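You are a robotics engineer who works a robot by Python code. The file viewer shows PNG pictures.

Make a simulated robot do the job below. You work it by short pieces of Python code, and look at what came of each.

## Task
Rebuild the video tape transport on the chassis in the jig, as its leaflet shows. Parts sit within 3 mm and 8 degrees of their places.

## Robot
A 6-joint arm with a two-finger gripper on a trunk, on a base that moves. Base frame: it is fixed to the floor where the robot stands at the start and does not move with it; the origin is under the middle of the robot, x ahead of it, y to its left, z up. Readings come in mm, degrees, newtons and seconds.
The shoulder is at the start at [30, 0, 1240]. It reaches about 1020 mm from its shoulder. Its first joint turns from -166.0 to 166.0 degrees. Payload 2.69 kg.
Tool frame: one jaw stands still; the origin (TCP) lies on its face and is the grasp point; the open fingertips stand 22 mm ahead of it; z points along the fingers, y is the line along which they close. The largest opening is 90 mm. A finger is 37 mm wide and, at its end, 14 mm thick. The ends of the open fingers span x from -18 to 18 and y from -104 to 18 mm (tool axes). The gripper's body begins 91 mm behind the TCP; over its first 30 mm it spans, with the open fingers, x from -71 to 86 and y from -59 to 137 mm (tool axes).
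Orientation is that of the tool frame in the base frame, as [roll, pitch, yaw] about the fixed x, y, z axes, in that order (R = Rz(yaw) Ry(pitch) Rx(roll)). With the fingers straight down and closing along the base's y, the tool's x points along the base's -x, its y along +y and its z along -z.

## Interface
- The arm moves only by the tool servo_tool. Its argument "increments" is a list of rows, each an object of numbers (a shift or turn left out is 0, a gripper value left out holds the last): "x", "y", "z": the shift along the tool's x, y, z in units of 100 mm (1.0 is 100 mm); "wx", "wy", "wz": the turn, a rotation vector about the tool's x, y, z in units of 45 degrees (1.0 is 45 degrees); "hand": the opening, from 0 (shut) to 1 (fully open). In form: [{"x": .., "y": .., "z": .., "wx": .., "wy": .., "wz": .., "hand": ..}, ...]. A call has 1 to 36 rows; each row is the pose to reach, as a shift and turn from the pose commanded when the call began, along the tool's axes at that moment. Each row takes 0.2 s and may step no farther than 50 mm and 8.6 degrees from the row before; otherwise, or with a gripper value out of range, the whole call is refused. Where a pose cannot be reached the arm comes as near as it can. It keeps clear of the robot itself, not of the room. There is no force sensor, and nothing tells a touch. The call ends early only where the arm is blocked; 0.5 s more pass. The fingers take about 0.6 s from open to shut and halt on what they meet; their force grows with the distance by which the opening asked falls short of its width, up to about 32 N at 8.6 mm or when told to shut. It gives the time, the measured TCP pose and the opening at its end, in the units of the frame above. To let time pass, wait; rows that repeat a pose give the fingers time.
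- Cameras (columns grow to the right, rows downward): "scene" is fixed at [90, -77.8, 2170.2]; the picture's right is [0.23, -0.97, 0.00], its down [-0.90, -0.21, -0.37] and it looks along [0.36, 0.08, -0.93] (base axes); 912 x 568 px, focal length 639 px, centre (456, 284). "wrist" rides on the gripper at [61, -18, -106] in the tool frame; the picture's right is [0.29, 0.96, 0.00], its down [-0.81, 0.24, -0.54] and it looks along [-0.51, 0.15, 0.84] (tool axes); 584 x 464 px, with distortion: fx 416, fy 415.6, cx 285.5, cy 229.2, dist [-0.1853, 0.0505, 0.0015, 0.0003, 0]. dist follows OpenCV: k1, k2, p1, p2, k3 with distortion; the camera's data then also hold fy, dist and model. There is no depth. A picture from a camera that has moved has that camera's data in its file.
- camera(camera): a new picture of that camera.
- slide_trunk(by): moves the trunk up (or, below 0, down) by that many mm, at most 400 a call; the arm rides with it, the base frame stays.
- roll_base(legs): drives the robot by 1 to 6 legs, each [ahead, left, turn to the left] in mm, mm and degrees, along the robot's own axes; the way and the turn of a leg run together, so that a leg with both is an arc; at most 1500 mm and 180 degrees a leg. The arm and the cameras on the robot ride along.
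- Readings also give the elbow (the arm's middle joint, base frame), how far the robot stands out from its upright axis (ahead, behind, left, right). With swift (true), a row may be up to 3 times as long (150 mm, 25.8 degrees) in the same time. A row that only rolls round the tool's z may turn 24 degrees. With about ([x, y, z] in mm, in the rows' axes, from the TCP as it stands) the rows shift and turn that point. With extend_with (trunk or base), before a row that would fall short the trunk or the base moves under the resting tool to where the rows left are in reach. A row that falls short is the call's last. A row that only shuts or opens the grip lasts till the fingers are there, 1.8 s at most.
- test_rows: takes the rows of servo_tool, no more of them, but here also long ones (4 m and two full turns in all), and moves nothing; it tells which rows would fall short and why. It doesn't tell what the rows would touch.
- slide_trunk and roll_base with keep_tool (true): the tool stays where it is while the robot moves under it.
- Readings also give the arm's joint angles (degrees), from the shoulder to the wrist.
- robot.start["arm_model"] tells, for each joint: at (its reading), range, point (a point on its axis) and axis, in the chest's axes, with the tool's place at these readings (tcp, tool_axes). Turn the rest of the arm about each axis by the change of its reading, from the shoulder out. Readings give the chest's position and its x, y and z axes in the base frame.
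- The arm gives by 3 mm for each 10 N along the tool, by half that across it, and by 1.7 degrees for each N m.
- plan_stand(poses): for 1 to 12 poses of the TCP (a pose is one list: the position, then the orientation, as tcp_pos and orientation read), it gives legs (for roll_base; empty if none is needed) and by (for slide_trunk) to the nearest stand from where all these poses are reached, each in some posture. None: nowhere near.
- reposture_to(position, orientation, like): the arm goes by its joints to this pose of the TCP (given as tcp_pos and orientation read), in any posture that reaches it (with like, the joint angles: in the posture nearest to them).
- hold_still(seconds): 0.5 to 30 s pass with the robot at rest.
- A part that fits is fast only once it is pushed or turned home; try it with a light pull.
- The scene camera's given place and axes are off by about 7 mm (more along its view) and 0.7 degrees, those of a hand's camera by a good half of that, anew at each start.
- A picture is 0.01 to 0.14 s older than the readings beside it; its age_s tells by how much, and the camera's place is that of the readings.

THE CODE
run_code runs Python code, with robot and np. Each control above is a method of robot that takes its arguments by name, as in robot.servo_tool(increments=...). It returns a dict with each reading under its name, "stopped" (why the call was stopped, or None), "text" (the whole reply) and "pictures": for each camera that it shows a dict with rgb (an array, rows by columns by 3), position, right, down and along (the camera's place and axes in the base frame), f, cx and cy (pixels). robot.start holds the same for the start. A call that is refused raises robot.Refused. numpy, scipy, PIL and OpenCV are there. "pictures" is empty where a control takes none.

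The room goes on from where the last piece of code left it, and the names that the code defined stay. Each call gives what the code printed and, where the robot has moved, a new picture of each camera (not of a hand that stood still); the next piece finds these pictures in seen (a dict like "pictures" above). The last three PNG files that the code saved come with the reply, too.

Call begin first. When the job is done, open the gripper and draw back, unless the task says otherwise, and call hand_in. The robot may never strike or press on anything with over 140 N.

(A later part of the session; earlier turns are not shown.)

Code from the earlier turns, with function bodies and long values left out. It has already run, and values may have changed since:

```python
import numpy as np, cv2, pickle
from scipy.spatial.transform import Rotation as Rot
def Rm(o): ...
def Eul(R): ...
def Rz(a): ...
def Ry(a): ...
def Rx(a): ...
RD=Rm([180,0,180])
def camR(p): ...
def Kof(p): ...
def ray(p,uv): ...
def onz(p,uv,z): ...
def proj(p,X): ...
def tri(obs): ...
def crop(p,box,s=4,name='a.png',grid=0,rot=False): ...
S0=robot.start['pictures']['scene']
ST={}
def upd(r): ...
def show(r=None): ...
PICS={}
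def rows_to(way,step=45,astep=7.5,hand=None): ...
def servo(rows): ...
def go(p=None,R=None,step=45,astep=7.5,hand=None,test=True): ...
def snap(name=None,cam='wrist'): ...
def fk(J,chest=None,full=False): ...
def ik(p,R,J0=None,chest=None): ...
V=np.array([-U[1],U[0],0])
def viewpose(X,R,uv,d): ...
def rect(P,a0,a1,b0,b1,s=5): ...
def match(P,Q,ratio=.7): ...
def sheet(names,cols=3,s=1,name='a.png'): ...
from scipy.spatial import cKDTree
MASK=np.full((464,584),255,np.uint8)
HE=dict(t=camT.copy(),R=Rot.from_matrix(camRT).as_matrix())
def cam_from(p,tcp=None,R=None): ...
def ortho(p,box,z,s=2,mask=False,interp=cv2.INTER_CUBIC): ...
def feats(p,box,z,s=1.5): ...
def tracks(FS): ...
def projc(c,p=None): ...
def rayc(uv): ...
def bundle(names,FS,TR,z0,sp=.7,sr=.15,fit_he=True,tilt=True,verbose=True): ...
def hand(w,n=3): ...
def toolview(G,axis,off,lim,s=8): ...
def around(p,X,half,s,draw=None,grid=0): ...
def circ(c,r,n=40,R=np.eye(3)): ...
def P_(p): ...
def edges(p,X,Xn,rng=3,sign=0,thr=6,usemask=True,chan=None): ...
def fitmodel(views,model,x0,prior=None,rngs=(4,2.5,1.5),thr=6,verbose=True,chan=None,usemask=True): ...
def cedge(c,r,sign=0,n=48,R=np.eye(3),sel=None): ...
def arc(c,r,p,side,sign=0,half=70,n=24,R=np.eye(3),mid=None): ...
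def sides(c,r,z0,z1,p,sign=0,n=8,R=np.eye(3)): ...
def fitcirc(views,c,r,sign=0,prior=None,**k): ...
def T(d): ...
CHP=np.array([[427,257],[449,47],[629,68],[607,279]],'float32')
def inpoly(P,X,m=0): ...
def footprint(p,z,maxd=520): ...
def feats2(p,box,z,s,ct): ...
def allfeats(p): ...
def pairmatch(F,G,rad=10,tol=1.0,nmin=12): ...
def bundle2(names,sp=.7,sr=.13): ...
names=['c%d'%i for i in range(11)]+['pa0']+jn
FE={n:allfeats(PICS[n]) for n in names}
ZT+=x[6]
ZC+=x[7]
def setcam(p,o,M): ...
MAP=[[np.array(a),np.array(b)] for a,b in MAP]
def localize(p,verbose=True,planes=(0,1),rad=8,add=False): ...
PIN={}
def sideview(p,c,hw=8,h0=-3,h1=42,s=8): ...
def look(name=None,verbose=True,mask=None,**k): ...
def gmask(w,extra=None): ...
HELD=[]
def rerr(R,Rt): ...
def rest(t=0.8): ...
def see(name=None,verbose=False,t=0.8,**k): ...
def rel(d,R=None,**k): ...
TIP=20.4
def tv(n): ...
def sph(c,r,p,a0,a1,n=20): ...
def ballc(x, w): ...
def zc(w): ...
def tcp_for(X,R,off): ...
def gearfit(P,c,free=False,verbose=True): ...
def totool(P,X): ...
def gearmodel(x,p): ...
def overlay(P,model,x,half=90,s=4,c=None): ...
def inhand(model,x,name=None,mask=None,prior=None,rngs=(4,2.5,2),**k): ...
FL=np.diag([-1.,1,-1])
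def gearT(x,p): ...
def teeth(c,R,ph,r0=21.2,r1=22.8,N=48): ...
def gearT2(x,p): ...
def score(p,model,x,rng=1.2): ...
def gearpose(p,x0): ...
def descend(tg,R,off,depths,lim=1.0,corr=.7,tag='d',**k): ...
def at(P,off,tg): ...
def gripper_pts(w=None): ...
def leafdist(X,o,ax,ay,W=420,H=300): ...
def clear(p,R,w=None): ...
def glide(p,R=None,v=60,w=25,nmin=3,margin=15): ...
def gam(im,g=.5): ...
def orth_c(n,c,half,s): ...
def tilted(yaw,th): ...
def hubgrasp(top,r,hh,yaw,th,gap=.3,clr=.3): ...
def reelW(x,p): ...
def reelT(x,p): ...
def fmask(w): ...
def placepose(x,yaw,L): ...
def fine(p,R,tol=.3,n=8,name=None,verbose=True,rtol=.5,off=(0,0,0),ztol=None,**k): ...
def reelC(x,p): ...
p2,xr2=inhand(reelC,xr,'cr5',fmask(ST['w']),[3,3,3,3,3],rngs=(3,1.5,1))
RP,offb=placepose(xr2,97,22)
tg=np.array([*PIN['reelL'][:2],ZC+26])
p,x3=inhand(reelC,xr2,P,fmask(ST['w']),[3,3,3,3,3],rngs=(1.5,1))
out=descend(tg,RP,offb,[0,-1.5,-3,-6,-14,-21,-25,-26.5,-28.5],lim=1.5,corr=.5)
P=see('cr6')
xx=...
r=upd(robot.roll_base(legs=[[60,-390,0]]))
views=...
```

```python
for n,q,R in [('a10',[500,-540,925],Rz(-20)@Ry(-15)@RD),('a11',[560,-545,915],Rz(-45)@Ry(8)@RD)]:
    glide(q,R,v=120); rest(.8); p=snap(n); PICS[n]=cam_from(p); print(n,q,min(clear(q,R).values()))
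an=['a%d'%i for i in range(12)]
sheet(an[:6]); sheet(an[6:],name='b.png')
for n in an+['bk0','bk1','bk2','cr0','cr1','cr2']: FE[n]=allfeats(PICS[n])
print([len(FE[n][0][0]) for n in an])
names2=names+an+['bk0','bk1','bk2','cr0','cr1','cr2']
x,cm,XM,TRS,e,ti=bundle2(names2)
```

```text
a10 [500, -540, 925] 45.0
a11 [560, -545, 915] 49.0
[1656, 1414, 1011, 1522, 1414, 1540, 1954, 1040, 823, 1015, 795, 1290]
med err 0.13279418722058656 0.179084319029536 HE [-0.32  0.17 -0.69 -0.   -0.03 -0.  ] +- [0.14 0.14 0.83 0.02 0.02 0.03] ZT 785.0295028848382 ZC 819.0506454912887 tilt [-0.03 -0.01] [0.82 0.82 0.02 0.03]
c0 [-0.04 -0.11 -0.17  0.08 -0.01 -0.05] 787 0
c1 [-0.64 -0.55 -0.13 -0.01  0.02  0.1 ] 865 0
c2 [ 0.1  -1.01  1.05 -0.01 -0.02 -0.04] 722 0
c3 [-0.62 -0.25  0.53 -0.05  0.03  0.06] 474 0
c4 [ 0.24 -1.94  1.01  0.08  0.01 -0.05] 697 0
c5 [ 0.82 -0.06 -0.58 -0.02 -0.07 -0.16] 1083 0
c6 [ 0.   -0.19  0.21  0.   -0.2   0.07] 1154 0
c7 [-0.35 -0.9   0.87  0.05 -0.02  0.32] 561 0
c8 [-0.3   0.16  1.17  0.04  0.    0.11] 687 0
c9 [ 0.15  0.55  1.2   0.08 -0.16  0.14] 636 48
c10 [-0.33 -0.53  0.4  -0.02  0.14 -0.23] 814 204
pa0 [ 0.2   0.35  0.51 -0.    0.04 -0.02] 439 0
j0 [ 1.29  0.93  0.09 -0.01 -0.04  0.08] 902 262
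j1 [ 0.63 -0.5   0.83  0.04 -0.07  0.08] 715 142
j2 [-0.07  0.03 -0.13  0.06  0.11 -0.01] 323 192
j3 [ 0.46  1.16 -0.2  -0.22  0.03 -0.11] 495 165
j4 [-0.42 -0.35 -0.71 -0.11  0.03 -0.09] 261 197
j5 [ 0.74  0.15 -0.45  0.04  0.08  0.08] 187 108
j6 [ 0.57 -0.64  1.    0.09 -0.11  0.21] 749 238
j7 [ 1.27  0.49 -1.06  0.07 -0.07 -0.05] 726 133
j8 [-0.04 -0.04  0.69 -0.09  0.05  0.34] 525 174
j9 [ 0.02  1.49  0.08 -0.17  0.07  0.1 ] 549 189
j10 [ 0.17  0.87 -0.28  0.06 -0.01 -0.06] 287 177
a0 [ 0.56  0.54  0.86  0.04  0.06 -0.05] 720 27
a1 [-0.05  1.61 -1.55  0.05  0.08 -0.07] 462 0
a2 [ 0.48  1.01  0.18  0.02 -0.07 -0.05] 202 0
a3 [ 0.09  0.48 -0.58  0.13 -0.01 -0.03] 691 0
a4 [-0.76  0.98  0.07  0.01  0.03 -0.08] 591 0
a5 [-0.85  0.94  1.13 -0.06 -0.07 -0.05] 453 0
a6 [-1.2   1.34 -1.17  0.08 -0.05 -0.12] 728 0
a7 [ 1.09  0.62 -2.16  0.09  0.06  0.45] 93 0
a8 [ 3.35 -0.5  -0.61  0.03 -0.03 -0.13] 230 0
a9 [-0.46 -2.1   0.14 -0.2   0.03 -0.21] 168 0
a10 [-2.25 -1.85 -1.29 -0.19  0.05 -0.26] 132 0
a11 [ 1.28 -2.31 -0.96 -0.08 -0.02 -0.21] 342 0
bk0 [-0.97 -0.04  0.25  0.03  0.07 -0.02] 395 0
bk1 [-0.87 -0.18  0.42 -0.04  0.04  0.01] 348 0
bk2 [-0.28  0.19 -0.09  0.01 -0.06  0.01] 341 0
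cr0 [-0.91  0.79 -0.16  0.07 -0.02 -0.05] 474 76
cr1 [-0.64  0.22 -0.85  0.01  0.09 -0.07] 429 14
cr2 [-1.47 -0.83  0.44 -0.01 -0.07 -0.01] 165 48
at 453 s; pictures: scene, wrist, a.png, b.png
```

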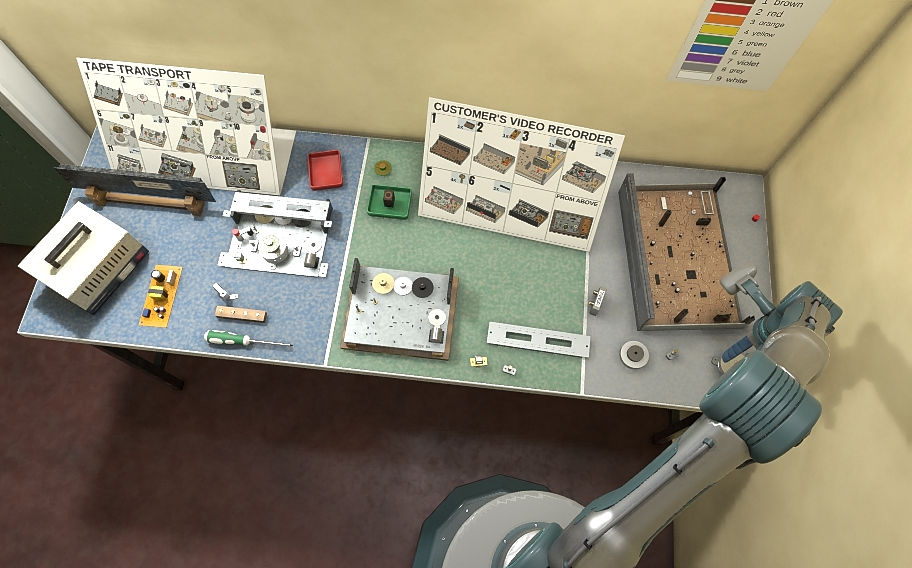

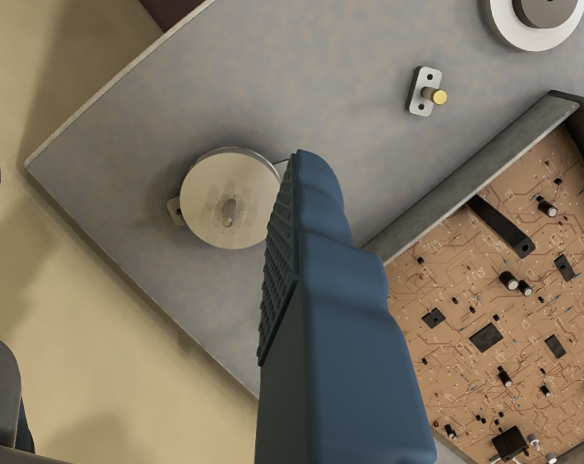

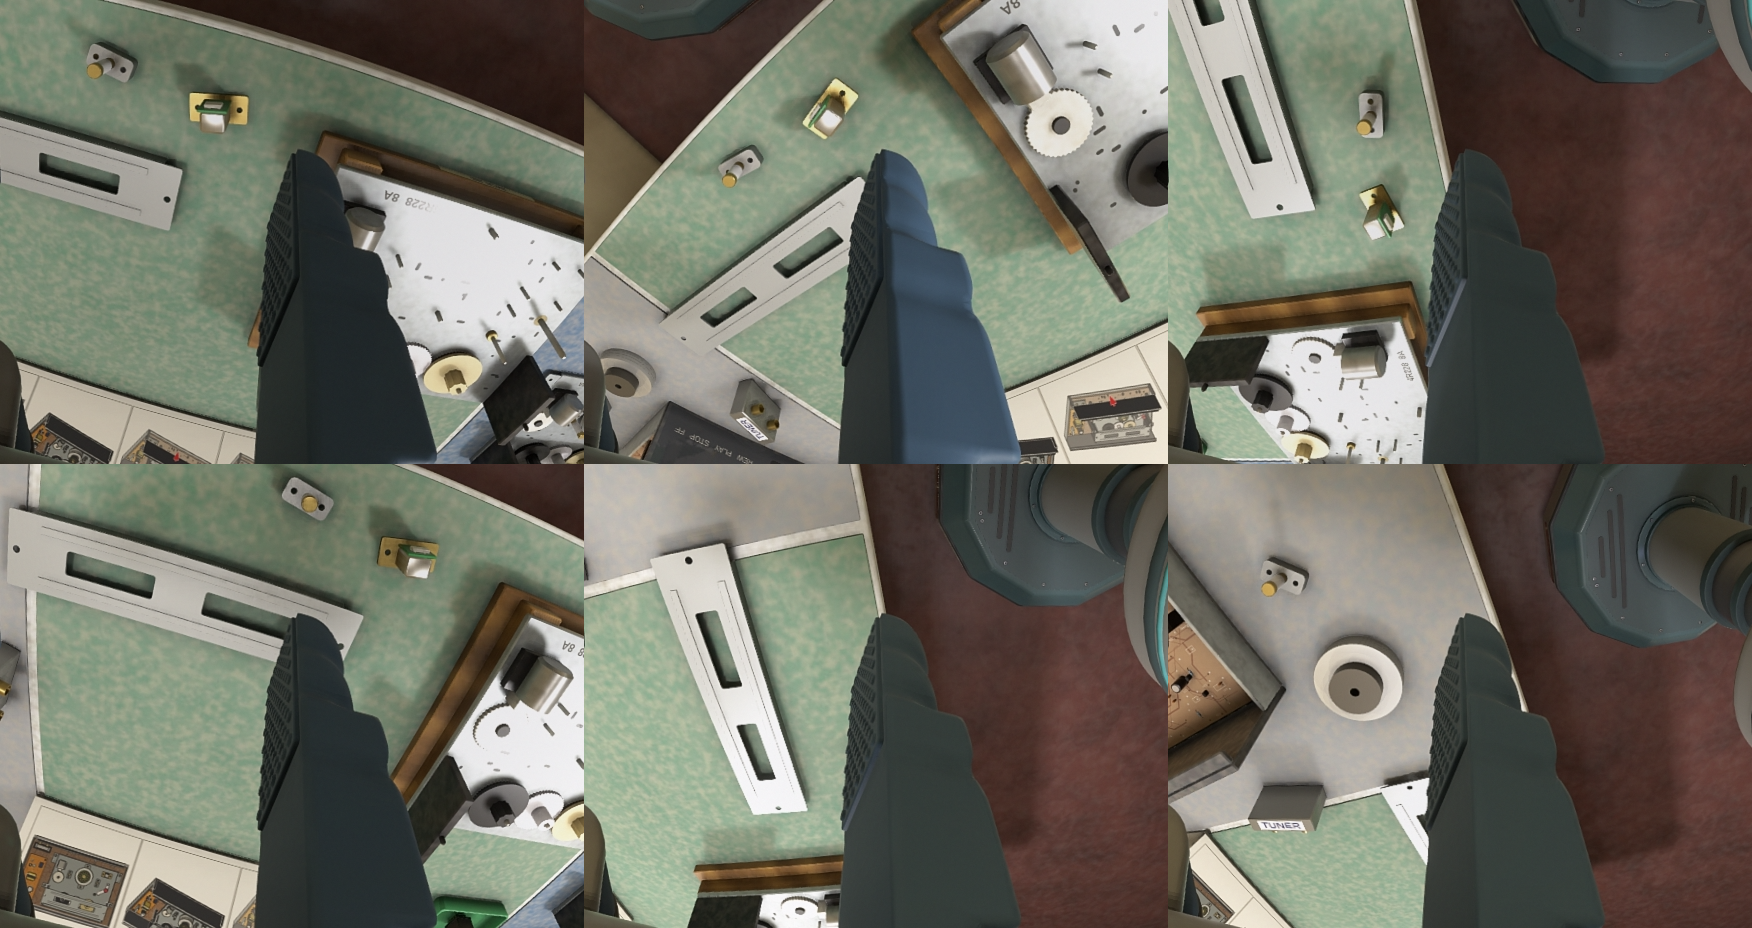

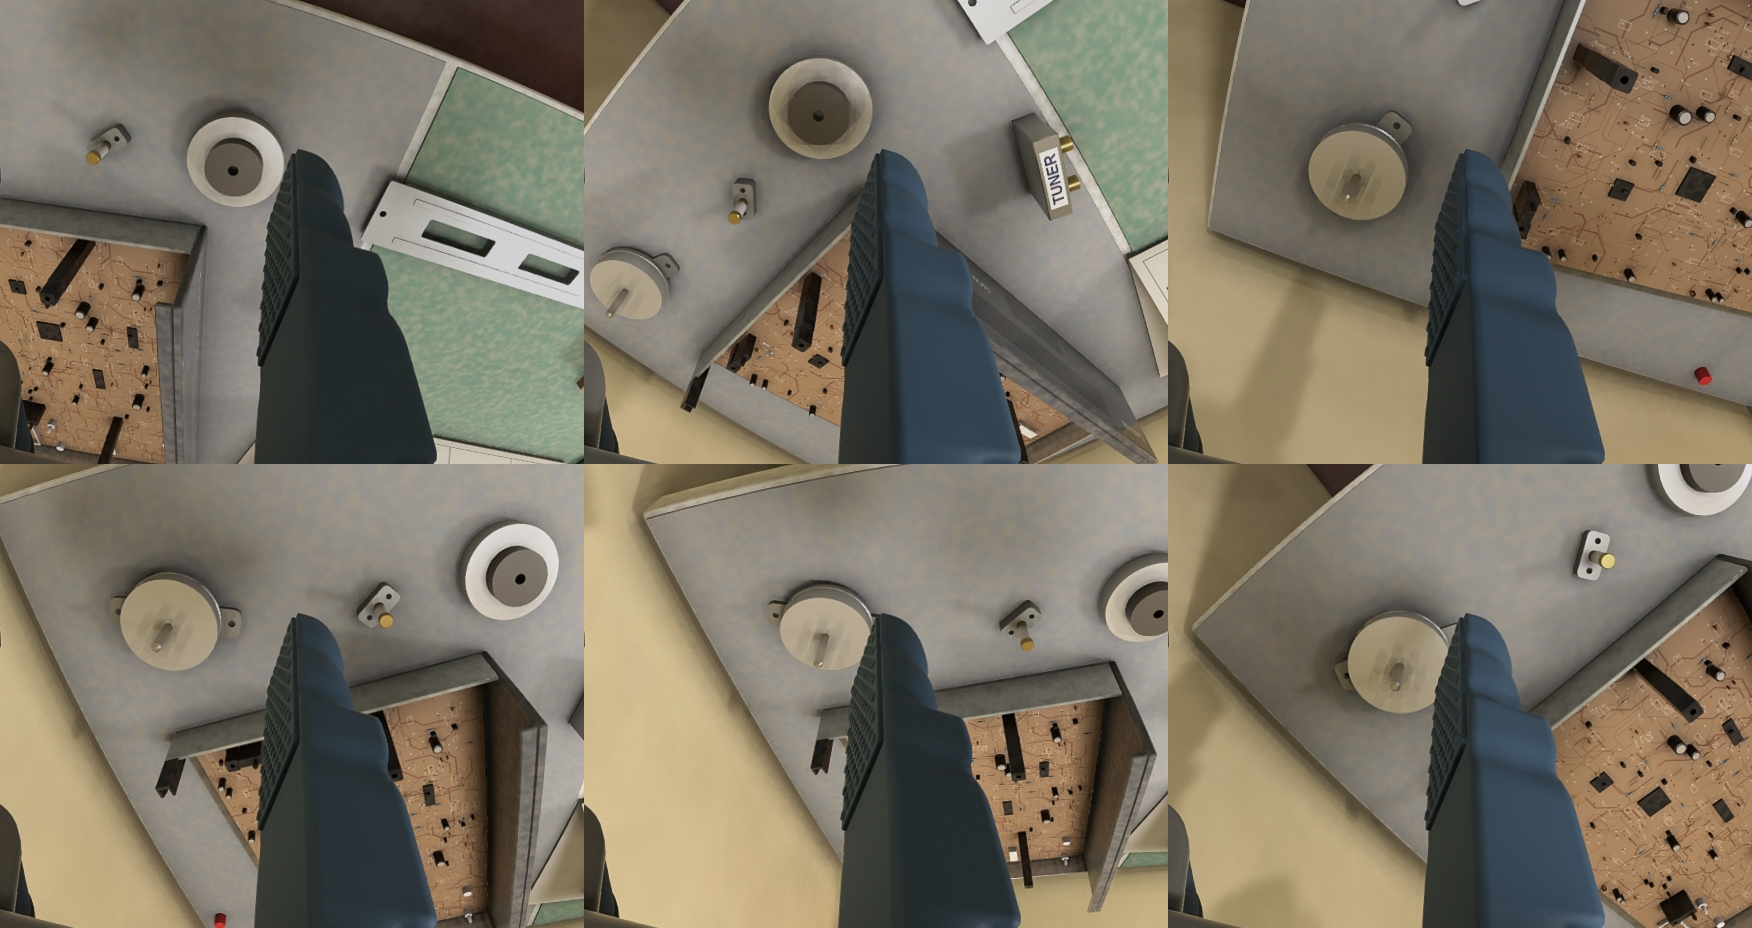

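```python
CASE=onz(S0,[(633,334),(752,330),(726,184),(618,186)],ZT)[:,:2].astype('float32'); print(CASE)
TAB=np.array([[281,984],[482,-701.5],[1086,-635],[885,1050]],'float32')
mp2=r'''
def feats3(p,box,z,s,ct):
    im,_,uv=ortho(p,box,z,s,True); m=cv2.remap(p.get('mask',MASK),uv[...,0],uv[...,1],cv2.INTER_NEAREST)
    f=np.log(im.astype('float32')+8); g=f[...,0]-f[...,2]
    g=np.clip(128+900*(cv2.GaussianBlur(g,(0,0),1.2)-cv2.GaussianBlur(g,(0,0),8*s)),0,255).astype('uint8')
    m=cv2.erode(m,np.ones((13,13),np.uint8)); sf=cv2.SIFT_create(contrastThreshold=ct); seen_=set(); kk=[]
    for a in sf.detect(g,m):
        key=(round(a.pt[0],1),round(a.pt[1],1))
        if key in seen_ or a.size>9.5*s or a.size<1.8*s: continue
        seen_.add(key); a.angle=0; kk.append(a)
    if not kk: return np.zeros((0,3)),np.zeros((0,2)),np.zeros((0,128))
    k,d=sf.compute(g,kk); pt=np.array([a.pt for a in k])-.25
    X=np.c_[box[1]-pt[:,1]/s,box[3]-pt[:,0]/s,np.full(len(pt),z)]
    v=p['position']-X; ok=v[:,2]/np.linalg.norm(v,axis=1)>.45
    return X[ok],np.atleast_2d(proj(p,X))[ok],(d/np.linalg.norm(d,axis=1)[:,None])[ok]
def grey(X): return (X-np.array([430,-272,0]))@V<0
def allfeats(p):
    b=footprint(p,ZT); E=(np.zeros((0,3)),np.zeros((0,2)),np.zeros((0,128))); F=G=E
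    if b[3]>-270: F=feats2(p,(b[0],b[1],max(b[2],-300),b[3]),ZT,1.5,.03); k=~grey(F[0]); F=tuple(a[k] for a in F)
    if b[2]<-270:
        H=feats3(p,(b[0],b[1],b[2],min(b[3],-180)),ZT,1.5,.03); k=grey(H[0]); F=tuple(np.r_[a,c[k]] for a,c in zip(F,H))
    if len(F[0]):
        k=~inpoly(CHP,onz(p,F[1],ZC).reshape(-1,3),-3)&inpoly(TAB,F[0],6)&~inpoly(CASE,F[0],-3)&~inpoly(CASE,onz(p,F[1],ZT+25).reshape(-1,3),-3); F=tuple(a[k] for a in F)
    if b[3]>40 and b[2]<280 and b[0]<620:
        G=feats2(p,(415,640,35,290),ZC,2,.02)
        if len(G[0]): k=inpoly(CHP,G[0],3); G=tuple(a[k] for a in G)
    return F,G
def extend(ns,sp=.7,sr=.13):
    """bundle of new views against the fixed map; adds their tracks to it"""
    N=len(ns); FS=[allfeats(cam_from(PICS[n]))[0] for n in ns]; TR=tracks(FS); OB=[(k,a)+tuple(FS[a][1][i]) for k,t in enumerate(TR) for a,i in t]
    OB=np.array(OB); ti,vi=OB[:,:2].astype(int).T; rc=rayc(OB[:,2:]); MO=[]
    for a in range(N):
        for i,j in pairmatch(FS[a],(MAP[0][0],None,MAP[0][1]),nmin=15): MO.append((a,)+tuple(FS[a][1][i])+tuple(MAP[0][0][j]))
    MO=np.array(MO).reshape(-1,6); ma=MO[:,0].astype(int); mr=rayc(MO[:,1:3]) if len(MO) else np.zeros((0,3))
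    Ps=np.array([PICS[n]['tcp'] for n in ns]); Rs=np.array([PICS[n]['R'] for n in ns]); w=np.ones(len(OB)+len(MO))
    def cams(x):
        d=x.reshape(N,6); R=Rot.from_rotvec(np.radians(d[:,3:])).as_matrix()@Rs; return Ps+d[:,:3]+R@HE['t'],R@HE['R']
    def err(x):
        O,M=cams(x); v=np.einsum('nij,nj->ni',M[vi],rc); o=O[vi]; l=(ZT-o[:,2])/v[:,2]; X=o+v*l[:,None]; ww=w[:len(OB)]/l**2
        m=np.stack([np.bincount(ti,ww*X[:,j])/np.bincount(ti,ww) for j in range(3)],1)
        c=np.r_[np.einsum('nji,nj->ni',M[vi],m[ti]-o),np.einsum('nji,nj->ni',M[ma],MO[:,3:]-O[ma])]
        return 416*(c[:,:2]/c[:,2:]-np.r_[rc,mr][:,:2]),m
    def f(x):
        d=x.reshape(N,6); return np.r_[(err(x)[0]*np.sqrt(w)[:,None]).ravel()/.4,(d[:,:3]/sp).ravel(),(d[:,3:]/sr).ravel()]
    x=np.zeros(6*N)
    for it in range(7):
        r=f(x); Jm=np.stack([(f(x+1e-4*np.eye(len(x))[j])-r)/1e-4 for j in range(len(x))],1)
        x=x-np.linalg.solve(Jm.T@Jm,Jm.T@r); e=np.linalg.norm(err(x)[0],axis=1); w=1/(1+(e/max(.5,2-it*.5))**2)**2
    O,M=cams(x); m=err(x)[1]; print('med',np.median(e))
    for a,n in enumerate(ns): setcam(PICS[n],O[a],M[a]); print(n,x[6*a:6*a+6],(vi==a).sum(),(ma==a).sum())
    em=np.bincount(ti,e[:len(OB)])/np.bincount(ti); dist=cKDTree(MAP[0][0][:,:2]).query(m[:,:2])[0]; ks=[k for k in range(len(TR)) if em[k]<.6 and dist[k]>1.5]
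    D=np.array([np.mean([FS[a][2][i] for a,i in TR[k]],0) for k in ks]); MAP[0][0]=np.r_[MAP[0][0],m[ks]]; MAP[0][1]=np.r_[MAP[0][1],D/np.linalg.norm(D,axis=1)[:,None]]
'''
exec(mp2)
k=~grey(MAP[0][0]); MAP[0]=[MAP[0][0][k],MAP[0][1][k]]
extend(an)
sheet([around(n,[577,-593,800],90,3.3,grid=20) for n in ('a7','a8','a9','a10','a11')])
```

```text
[[ 597.37 -369.17]
 [ 669.11 -630.57]
 [1038.45 -542.92]
 [ 970.81 -282.41]]
med 0.17437330190584294
a0 [ 0.24  0.21  0.54  0.02  0.05 -0.09] 656 363
a1 [-0.35  1.01 -1.88  0.02  0.1  -0.11] 485 121
a2 [-0.19  0.7  -0.07  0.01 -0.08 -0.1 ] 178 91
a3 [-0.16 -0.01 -0.86  0.1   0.   -0.07] 572 236
a4 [-1.45  0.31 -0.04 -0.01  0.01 -0.11] 594 203
a5 [-1.17  0.65  0.36 -0.08 -0.12 -0.07] 612 145
a6 [-1.6   0.21 -0.59 -0.05 -0.04 -0.12] 696 153
a7 [-0.98 -0.4  -0.28 -0.05  0.16 -0.04] 387 0
a8 [-1.36  0.6  -0.25 -0.04  0.18 -0.03] 216 0
a9 [-1.63 -0.01  0.63 -0.05  0.12  0.02] 371 0
a10 [-2.25  0.52 -0.13  0.01 -0.04 -0.04] 349 0
a11 [-0.91  0.63 -0.99  0.09  0.02 -0.03] 288 0
at 453 s; pictures: a.png
```

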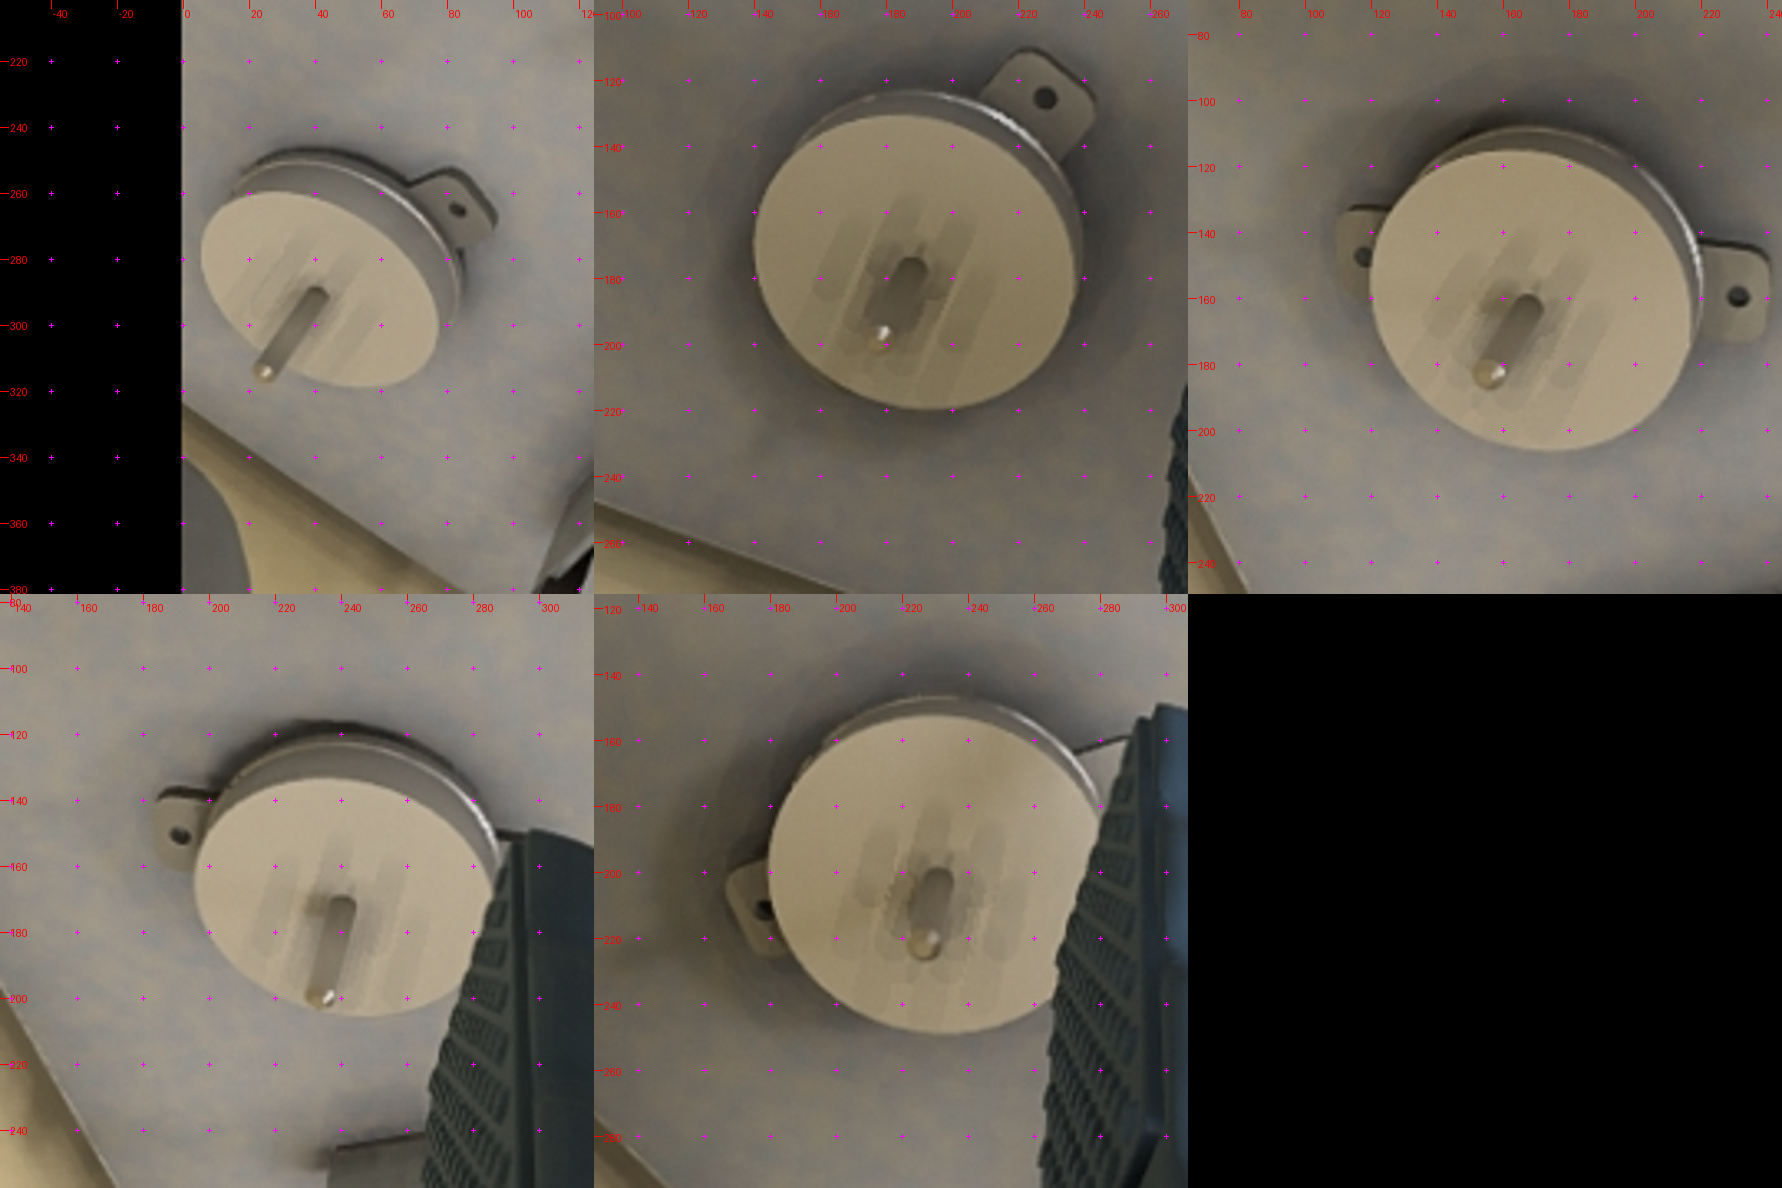

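```python
vs=['a7','a8','a9','a10','a11']
X=T(dict(zip(vs,[(24.5,314),(177,197),(155.5,183),(233.5,200),(227,222)])))
H1=T(dict(a7=(83.2,265),a8=(228.3,125.4),a9=(231.3,159.4))); H2=T(dict(a9=(118,147.5),a10=(191.3,150.6),a11=(178.7,211.5)))
dl=fitcirc(vs,[X[0],X[1],ZT+20],31); print(dl[2]-ZT,X[2]-ZT)
H1=fitcirc(['a7','a8','a9'],H1,2.2,1,prior=[3,3,.01,3]) if 0 else fitcirc(['a7','a8','a9'],H1,2.2,1); H2=fitcirc(['a10'],[H2[0],H2[1],H1[2]],2.2,1,prior=[3,3,.01,3]); print(H1[2]-ZT,H1-H2,np.linalg.norm((H1-H2)[:2]),(H1+H2)/2)
fitmodel(vs,lambda x,p:[sides(np.array([x[0],x[1],dl[2]]),x[2],3,22,p,0)],[dl[0],dl[1],3],rngs=(2,1.5,1))
sheet([sideview(n,[dl[0],dl[1],ZT],50,-25,65,8) for n in ('a7','a10')],2)
```

```text
[ 577.88 -583.29  831.42] maxerr 0.8
[ 584.96 -546.37  787.49] maxerr 0.1
[ 571.41 -620.8   787.27] maxerr 0.3
fit [ 578.13 -583.56  803.54   30.86] sd [0.05 0.06 0.11 0.03] n 216 med 0.08
19.92531362764896 47.81138827197492
fit [ 584.96 -546.29  787.68    2.22] sd [0.05 0.07 0.15 0.03] n 144 med 0.07
fit [ 571.36 -620.7   787.68    2.17] sd [0.11 0.08 0.01 0.06] n 48 med 0.07
4.069010961779895 [13.61 74.41  0.    0.05] 75.64020125759883 [ 578.16 -583.49  787.68    2.19]
fit [ 578.06 -583.59    2.82] sd [0.1  0.1  0.05] n 54 med 0.09
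at 453 s; pictures: a.png
```

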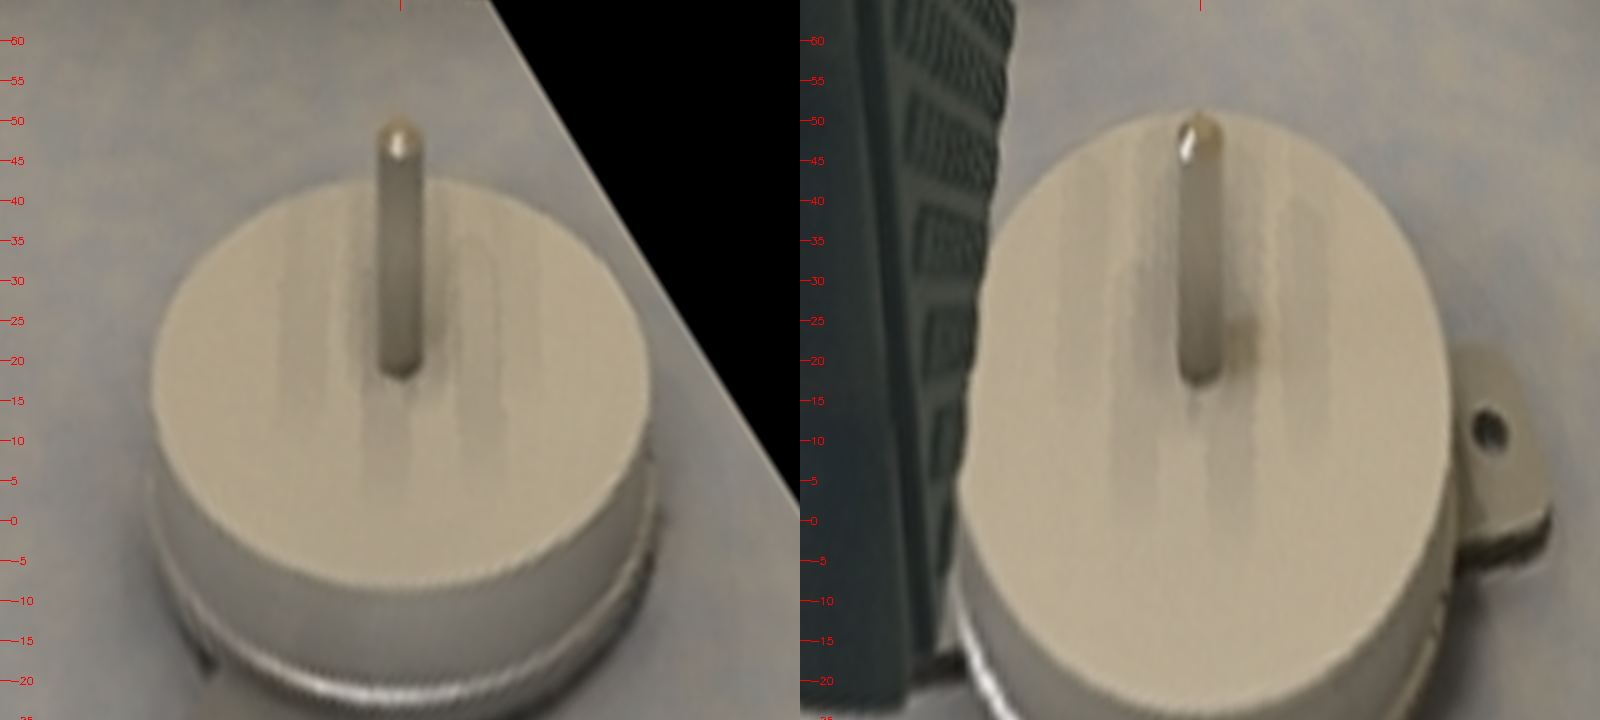

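```python
yawD=np.degrees(np.arctan2(*(H1-H2)[[1,0]]))-180; RB=Rz(yawD)@RD; D0=dl[:3].copy(); print(yawD)
pB=tcp_for(D0,RB,[0,-3.2,TIP+1.5])
hand(20); glide(tcp_for(D0,RB,[0,-8,TIP+90]),RB,v=100); see(verbose=True); glide(tcp_for(D0,RB,[0,-8,TIP+35]),RB); P=fine(tcp_for(D0,RB,[0,-7,TIP+35]),RB,tol=.8,name='ld0')
def drumT(x,p):
    R=Rot.from_rotvec(np.radians([x[3],x[4],0])).as_matrix()@FL@Rz(x[5]); top=np.array(x[:3])
    ear=top+R@[-37.9,0,-15.9]
    return [cedge(top,30.9,0,100,R),cedge(ear,2.2,1,24,R),sides(top,2.85,2,24,p,0,8,R),
      (top+np.array([[-a,s_*10,-15.9] for a in (37,38.5,40) for s_ in (-1,1)])@R.T,top+np.array([[-a,s_*10.3,-15.9] for a in (37,38.5,40) for s_ in (-1,1)])@R.T,0)][:3]
p,xd=inhand(drumT,list(totool(P,D0))+[0,0,0],P,fmask(20),[3,3,3,1,1,3],rngs=(3,2,1.5)); print(totool(P,D0))
sheet([overlay(p,drumT,xd,130,3)],1)
```

```text
-100.36272237893725
loc [ 585.2  -585.45  913.36] dev [-0.    0.95 -0.04  0.09  0.09 -0.02] sd [0.25 0.29 0.19] [41, 0] e 0.42
fine err [0.5  0.28 0.25] [-0.4  -0.13  0.02] n 32 sd [0.17 0.18 0.16] it 1 
fit [-0.01 -7.75 55.79  0.4   0.36 -0.15] sd [0.07 0.05 0.26 0.3  0.26 0.19] n 93 med 0.14
[-0.   -7.63 55.63]
at 462 s; pictures: scene, wrist, a.png
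```

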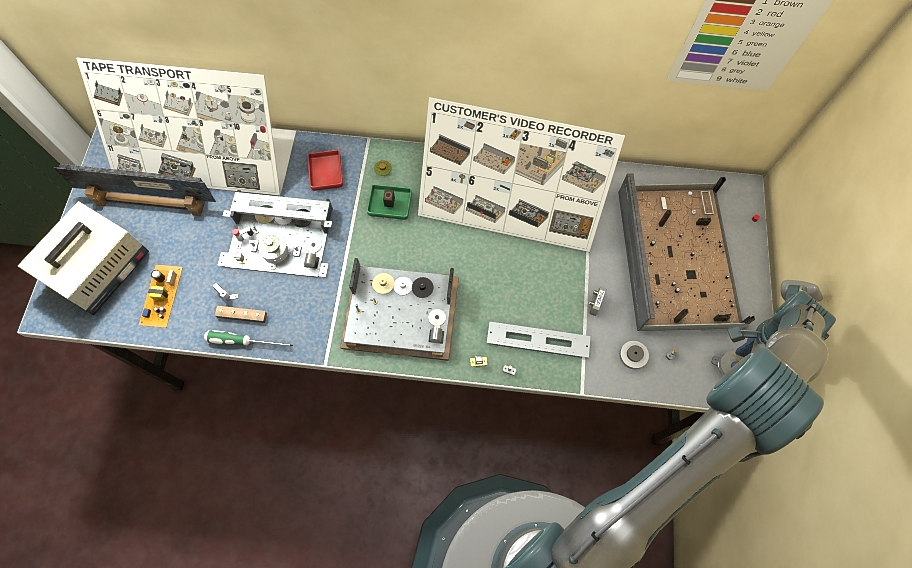

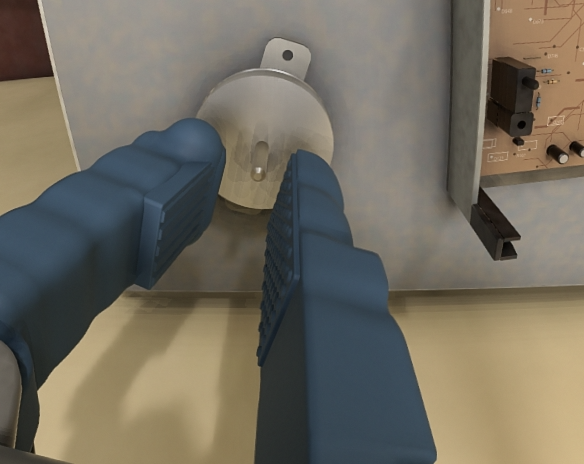

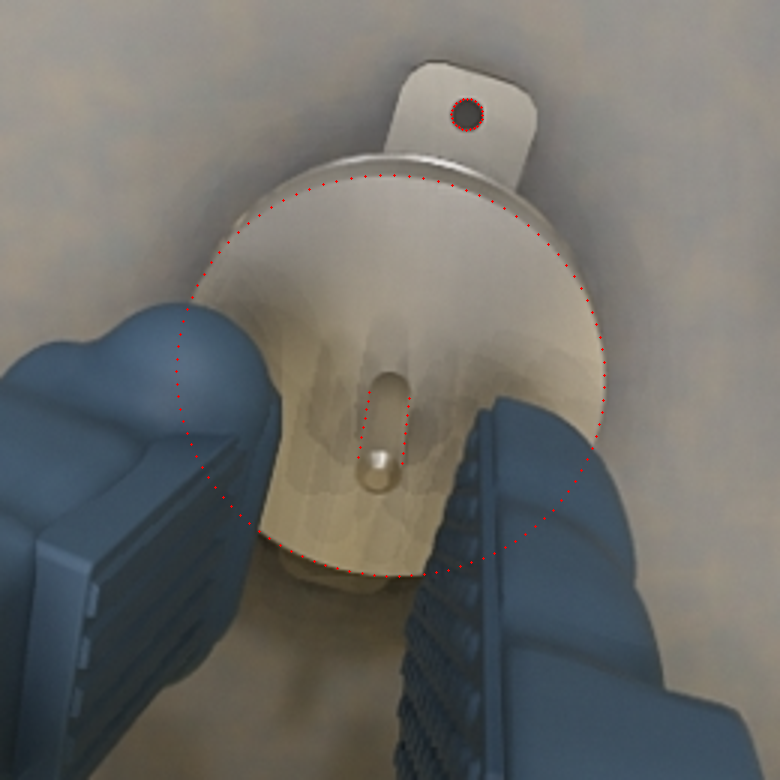

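```python
glide(tcp_for(D0,RB,[0,-5,TIP+2]),RB,v=25); P=fine(pB,RB,tol=.45,name='ld1',rtol=.35)
p,xd=inhand(drumT,list(totool(P,D0))+[0,0,0],P,fmask(20),[3,3,3,1,1,3],rngs=(3,2,1.5)); print(totool(P,D0))
assert abs(xd[1]+3.2)<1.2
hand(10); hand(0,4); print(ST['w']); P=see('ld2'); print(P['tv']-pB)
glide(ST['p']+[0,0,8],v=10); rest(1); p2,xd2=inhand(drumT,xd,'ld3',fmask(ST['w']),[3,3,3,1,1,3],rngs=(4,2,1.5)); print(ST['w'])
sheet([overlay(p,drumT,xd,140,2.8),overlay(p2,drumT,xd2,140,2.8)],2)
```

```text
fine err [ 0.38 -0.33  0.37] [0.16 0.13 0.03] n 21 sd [0.16 0.12 0.14] it 6 
fit [ 0.21 -3.52 22.17  0.   -0.03 -0.01] sd [0.07 0.06 0.22 0.38 0.24 0.21] n 79 med 0.16
[ 0.21 -3.57 22.28]
5.7
[ 0.28 -0.52 -0.14]
fit [ 0.6  -2.77 21.53  0.59  0.19 -0.12] sd [0.08 0.06 0.31 0.52 0.24 0.26] n 71 med 0.14
5.7
at 479 s; pictures: scene, wrist, a.png
```

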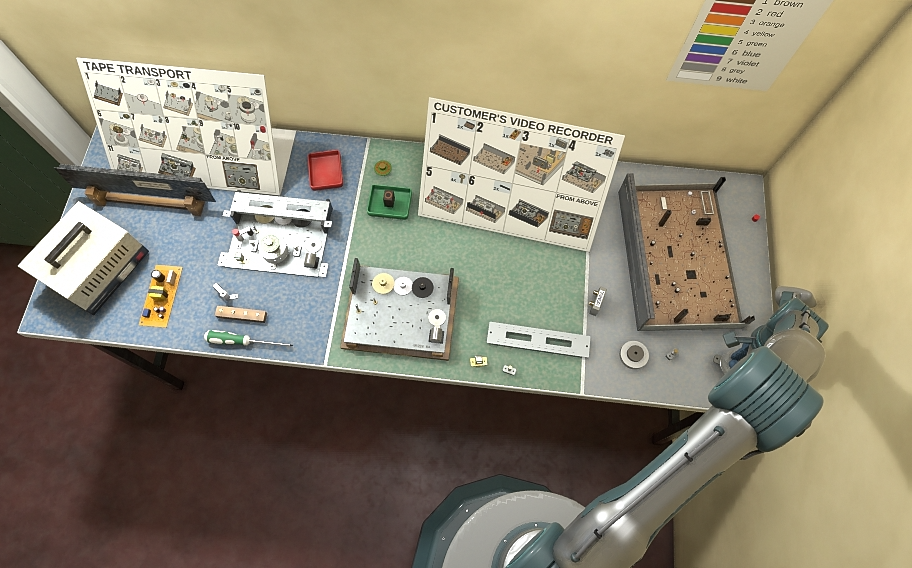

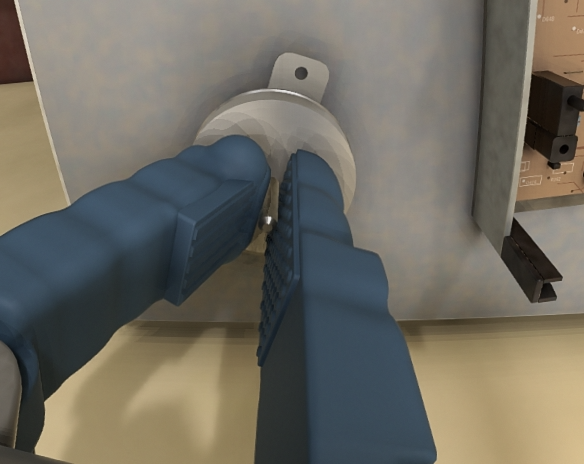

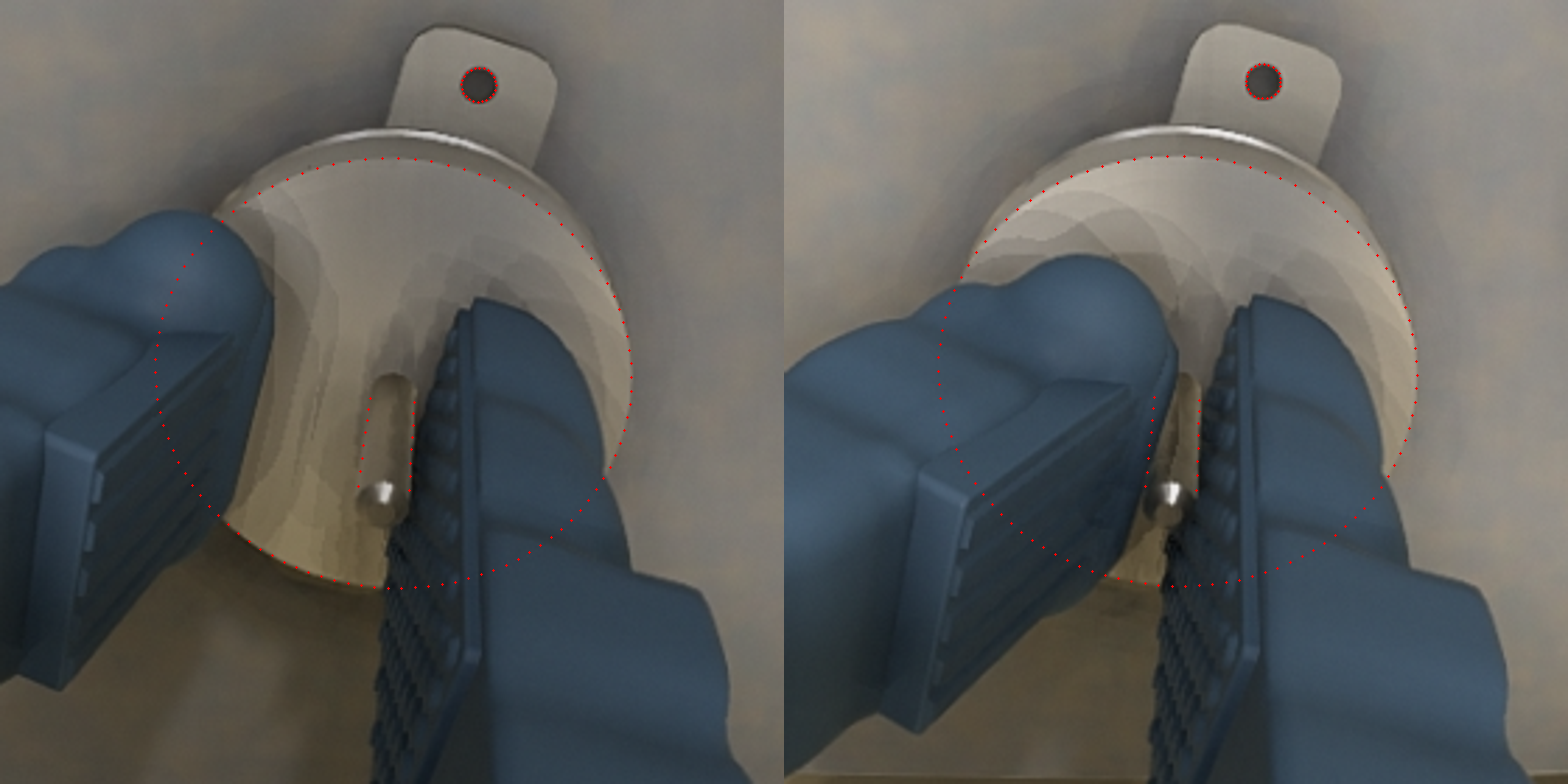

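```python
def partpose(x,yawpart):
    """tool rotation that puts the part (tilt x[3:5], spin x[5]) upright with its x axis at yawpart"""
    Rg=Rot.from_rotvec(np.radians([x[3],x[4],0])).as_matrix()@FL@Rz(x[5]); return Rz(yawpart)@Rg.T,Rg
YC=np.degrees(np.arctan2(*(PIN['drumB']-PIN['drumF'])[[1,0]])); print(YC)
HELD[:]=[np.r_[circ([0,-3,21],34),circ([0,-3,36],34)],np.array([[a,b,38] for a in (25,52) for b in (-17,11)])]
look(verbose=False); glide(ST['p']+[0,10,115],v=60)
RP,Rg=partpose(xd2,YC); offb=xd2[:3]+Rg@[0,0,-20]; tg=np.r_[(PIN['drumB'][:2]+PIN['drumF'][:2])/2,ZC+10]
glide([520,-250,960],Rz(-45)@RD,v=100); glide(tcp_for(tg+[0,0,85],RP,offb),RP,v=100); see(verbose=True)
glide(tcp_for(tg+[0,0,15],RP,offb),RP,v=40); P=fine(tg+[0,0,12],RP,off=offb,tol=.5,ztol=1,name='ld4',rtol=.3)
p,xd3=inhand(drumT,xd2,P,fmask(ST['w']),[3,3,3,1,1,3],rngs=(3,2,1.5))
sheet([overlay(p,drumT,xd3,160,2.5),around(P,tg,160,2.5,draw=[circ([*PIN[k][:2],ZC+z],2,10) for k in ('drumF','drumB') for z in (0,9)])],2)
```

```text
7.017086046836977
loc [487.7  158.84 950.78] dev [-0.2  -0.26 -0.72 -0.01 -0.05 -0.11] sd [0.07 0.08 0.06] [313, 13] e 0.17
fine err [-0.2  -0.42  0.66] [-0.19  0.03 -0.13] n 184 sd [0.13 0.14 0.16] it 1 
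fit [ 0.65 -2.81 20.98  1.06 -0.37 -0.36] sd [0.09 0.07 0.37 0.54 0.26 0.27] n 67 med 0.12
at 496 s; pictures: scene, wrist, a.png
```

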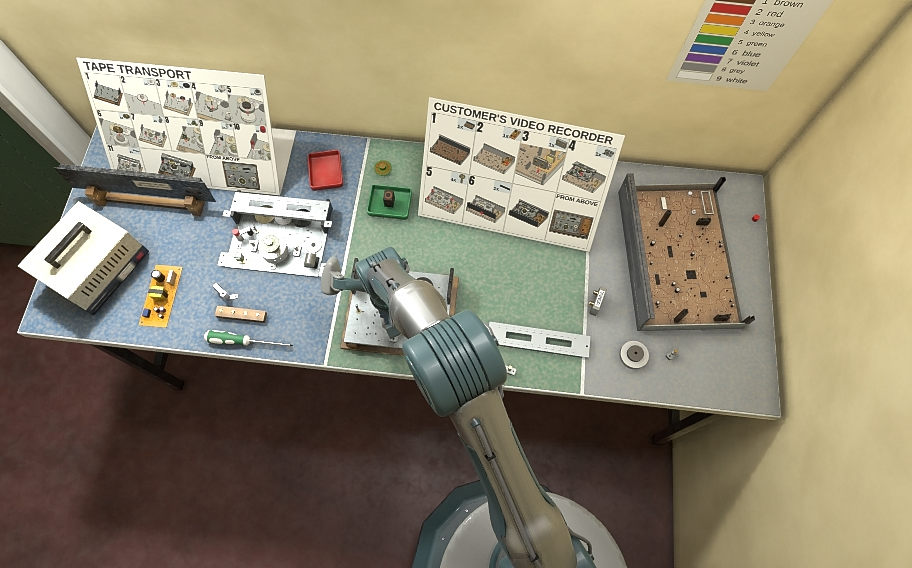

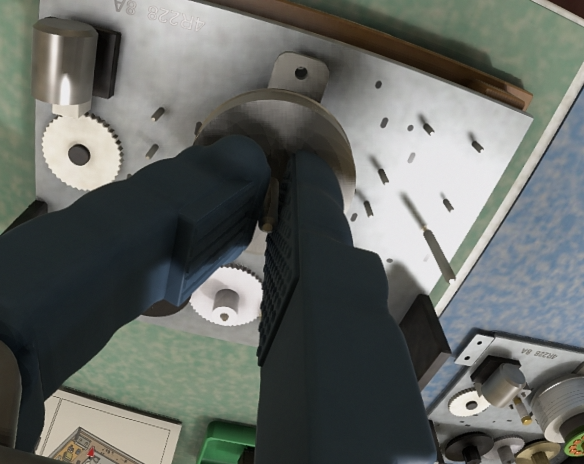

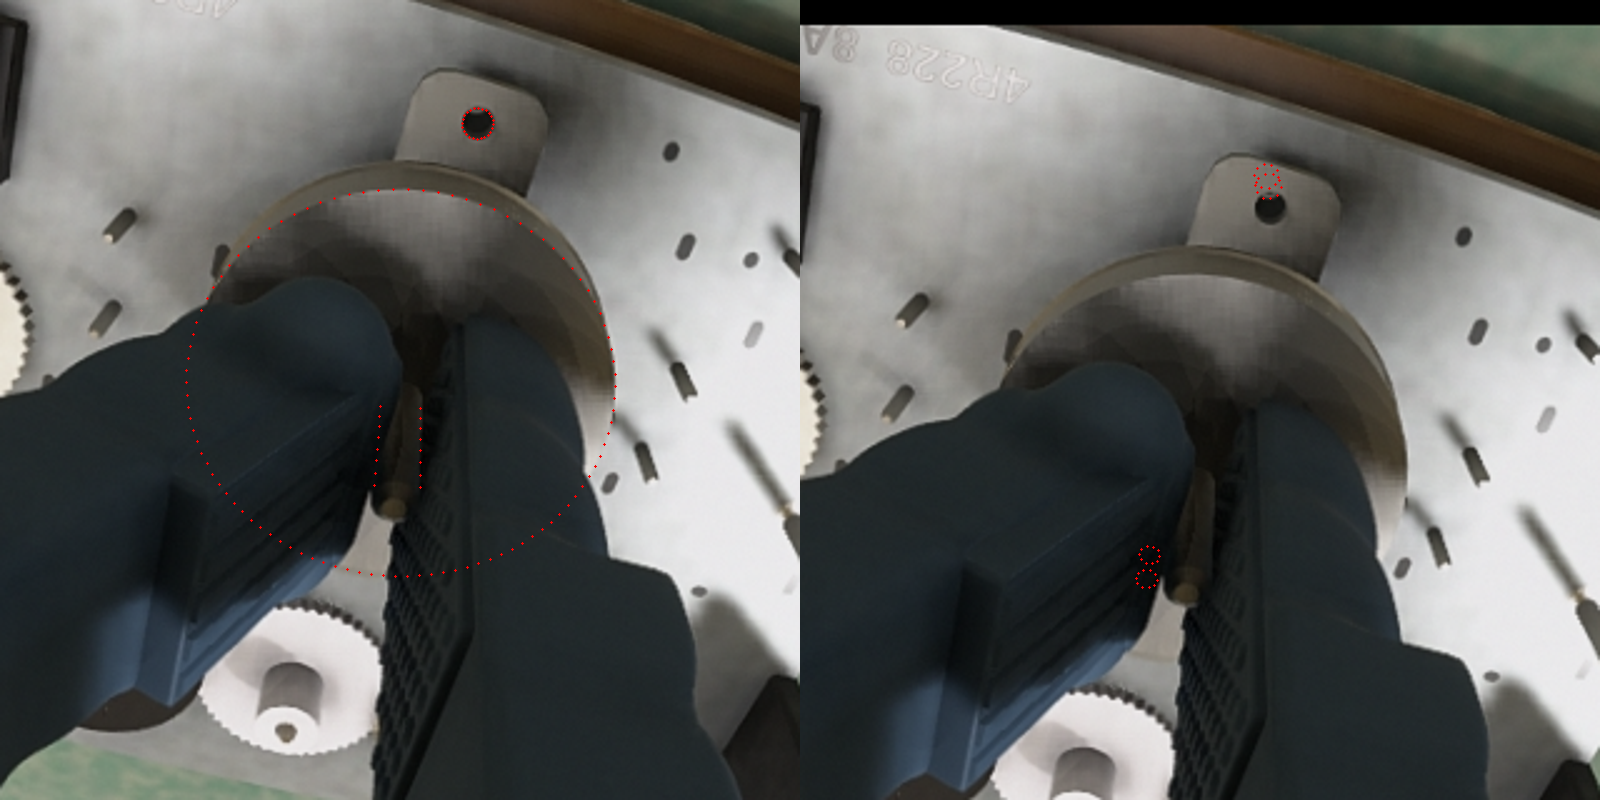

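```python
PH=dict(reelL=26,idler=21,reelR=26,capstan=30,drumB=10,drumF=10,gLB=13,gLF=13,gRB=13,gRF=13,headR=9,headL=9,post=39,tab=10)
def pincheck(P,ks):
    return fitmodel([P],lambda x,p:[sides(np.array([PIN[k][0]+x[0],PIN[k][1]+x[1],ZC]),PIN[k][2],1.5,PH[k]-2,p,1) for k in ks],[0,0],rngs=(2,1.5))
xm=(xd2+xd3)/2; xm[3]=.5; xm[4]=0; xm=fitmodel([tv('ld3'),p],drumT,xm,[3,3,3,.2,.2,3],rngs=(1.5,1.5))
RP,Rg=partpose(xm,YC); offb=xm[:3]+Rg@[0,0,-20]
P=fine(tg+[0,0,2],RP,off=offb,tol=.35,ztol=.8,rtol=.25,verbose=2); pincheck(P,['gLB','gLF','gRB','gRF','headL','headR','tab'])
out=descend(tg,RP,offb,[0,-1.5,-3,-5,-8,-10,-12],lim=1.3,corr=.5)
sheet([overlay(tv(q),drumT,xm,80,2.7,c=xm[:3]+[25,0,8]) for q in out],4)
```

```text
fit [ 0.56 -2.74 21.6   0.52  0.01 -0.06] sd [0.05 0.04 0.22 0.18 0.14 0.12] n 137 med 0.15
fine err [ 0.19  0.15 -0.19] [-0.11 -0.12 -0.08] n 167 sd [0.12 0.15 0.17] it 3 [[-0.2, -0.3, 10.5], [0.5, 0.6, -0.3], [-0.9, -0.5, -0.2], [0.2, 0.2, -0.2]]
fit [-0.02  0.01] sd [0.03 0.04] n 96 med 0.08
cmd 0.0 at [0.17 0.8  0.75] rot [-0.1  -0.13 -0.07] w 5.7 n 167
cmd -1.5 at [-0.64  0.36 -1.21] rot [-0.13 -0.13 -0.09] w 5.7 n 161
cmd -3.0 at [ 0.35 -0.26 -2.29] rot [-0.09 -0.37 -0.07] w 5.7 n 147
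cmd -5.0 at [ 0.32  0.08 -4.31] rot [-0.08 -0.42 -0.09] w 5.7 n 152
cmd -8.0 at [-0.46 -0.   -6.64] rot [-0.09 -0.47 -0.11] w 5.7 n 151
lagging
at 510 s; pictures: scene, wrist, a.png
```

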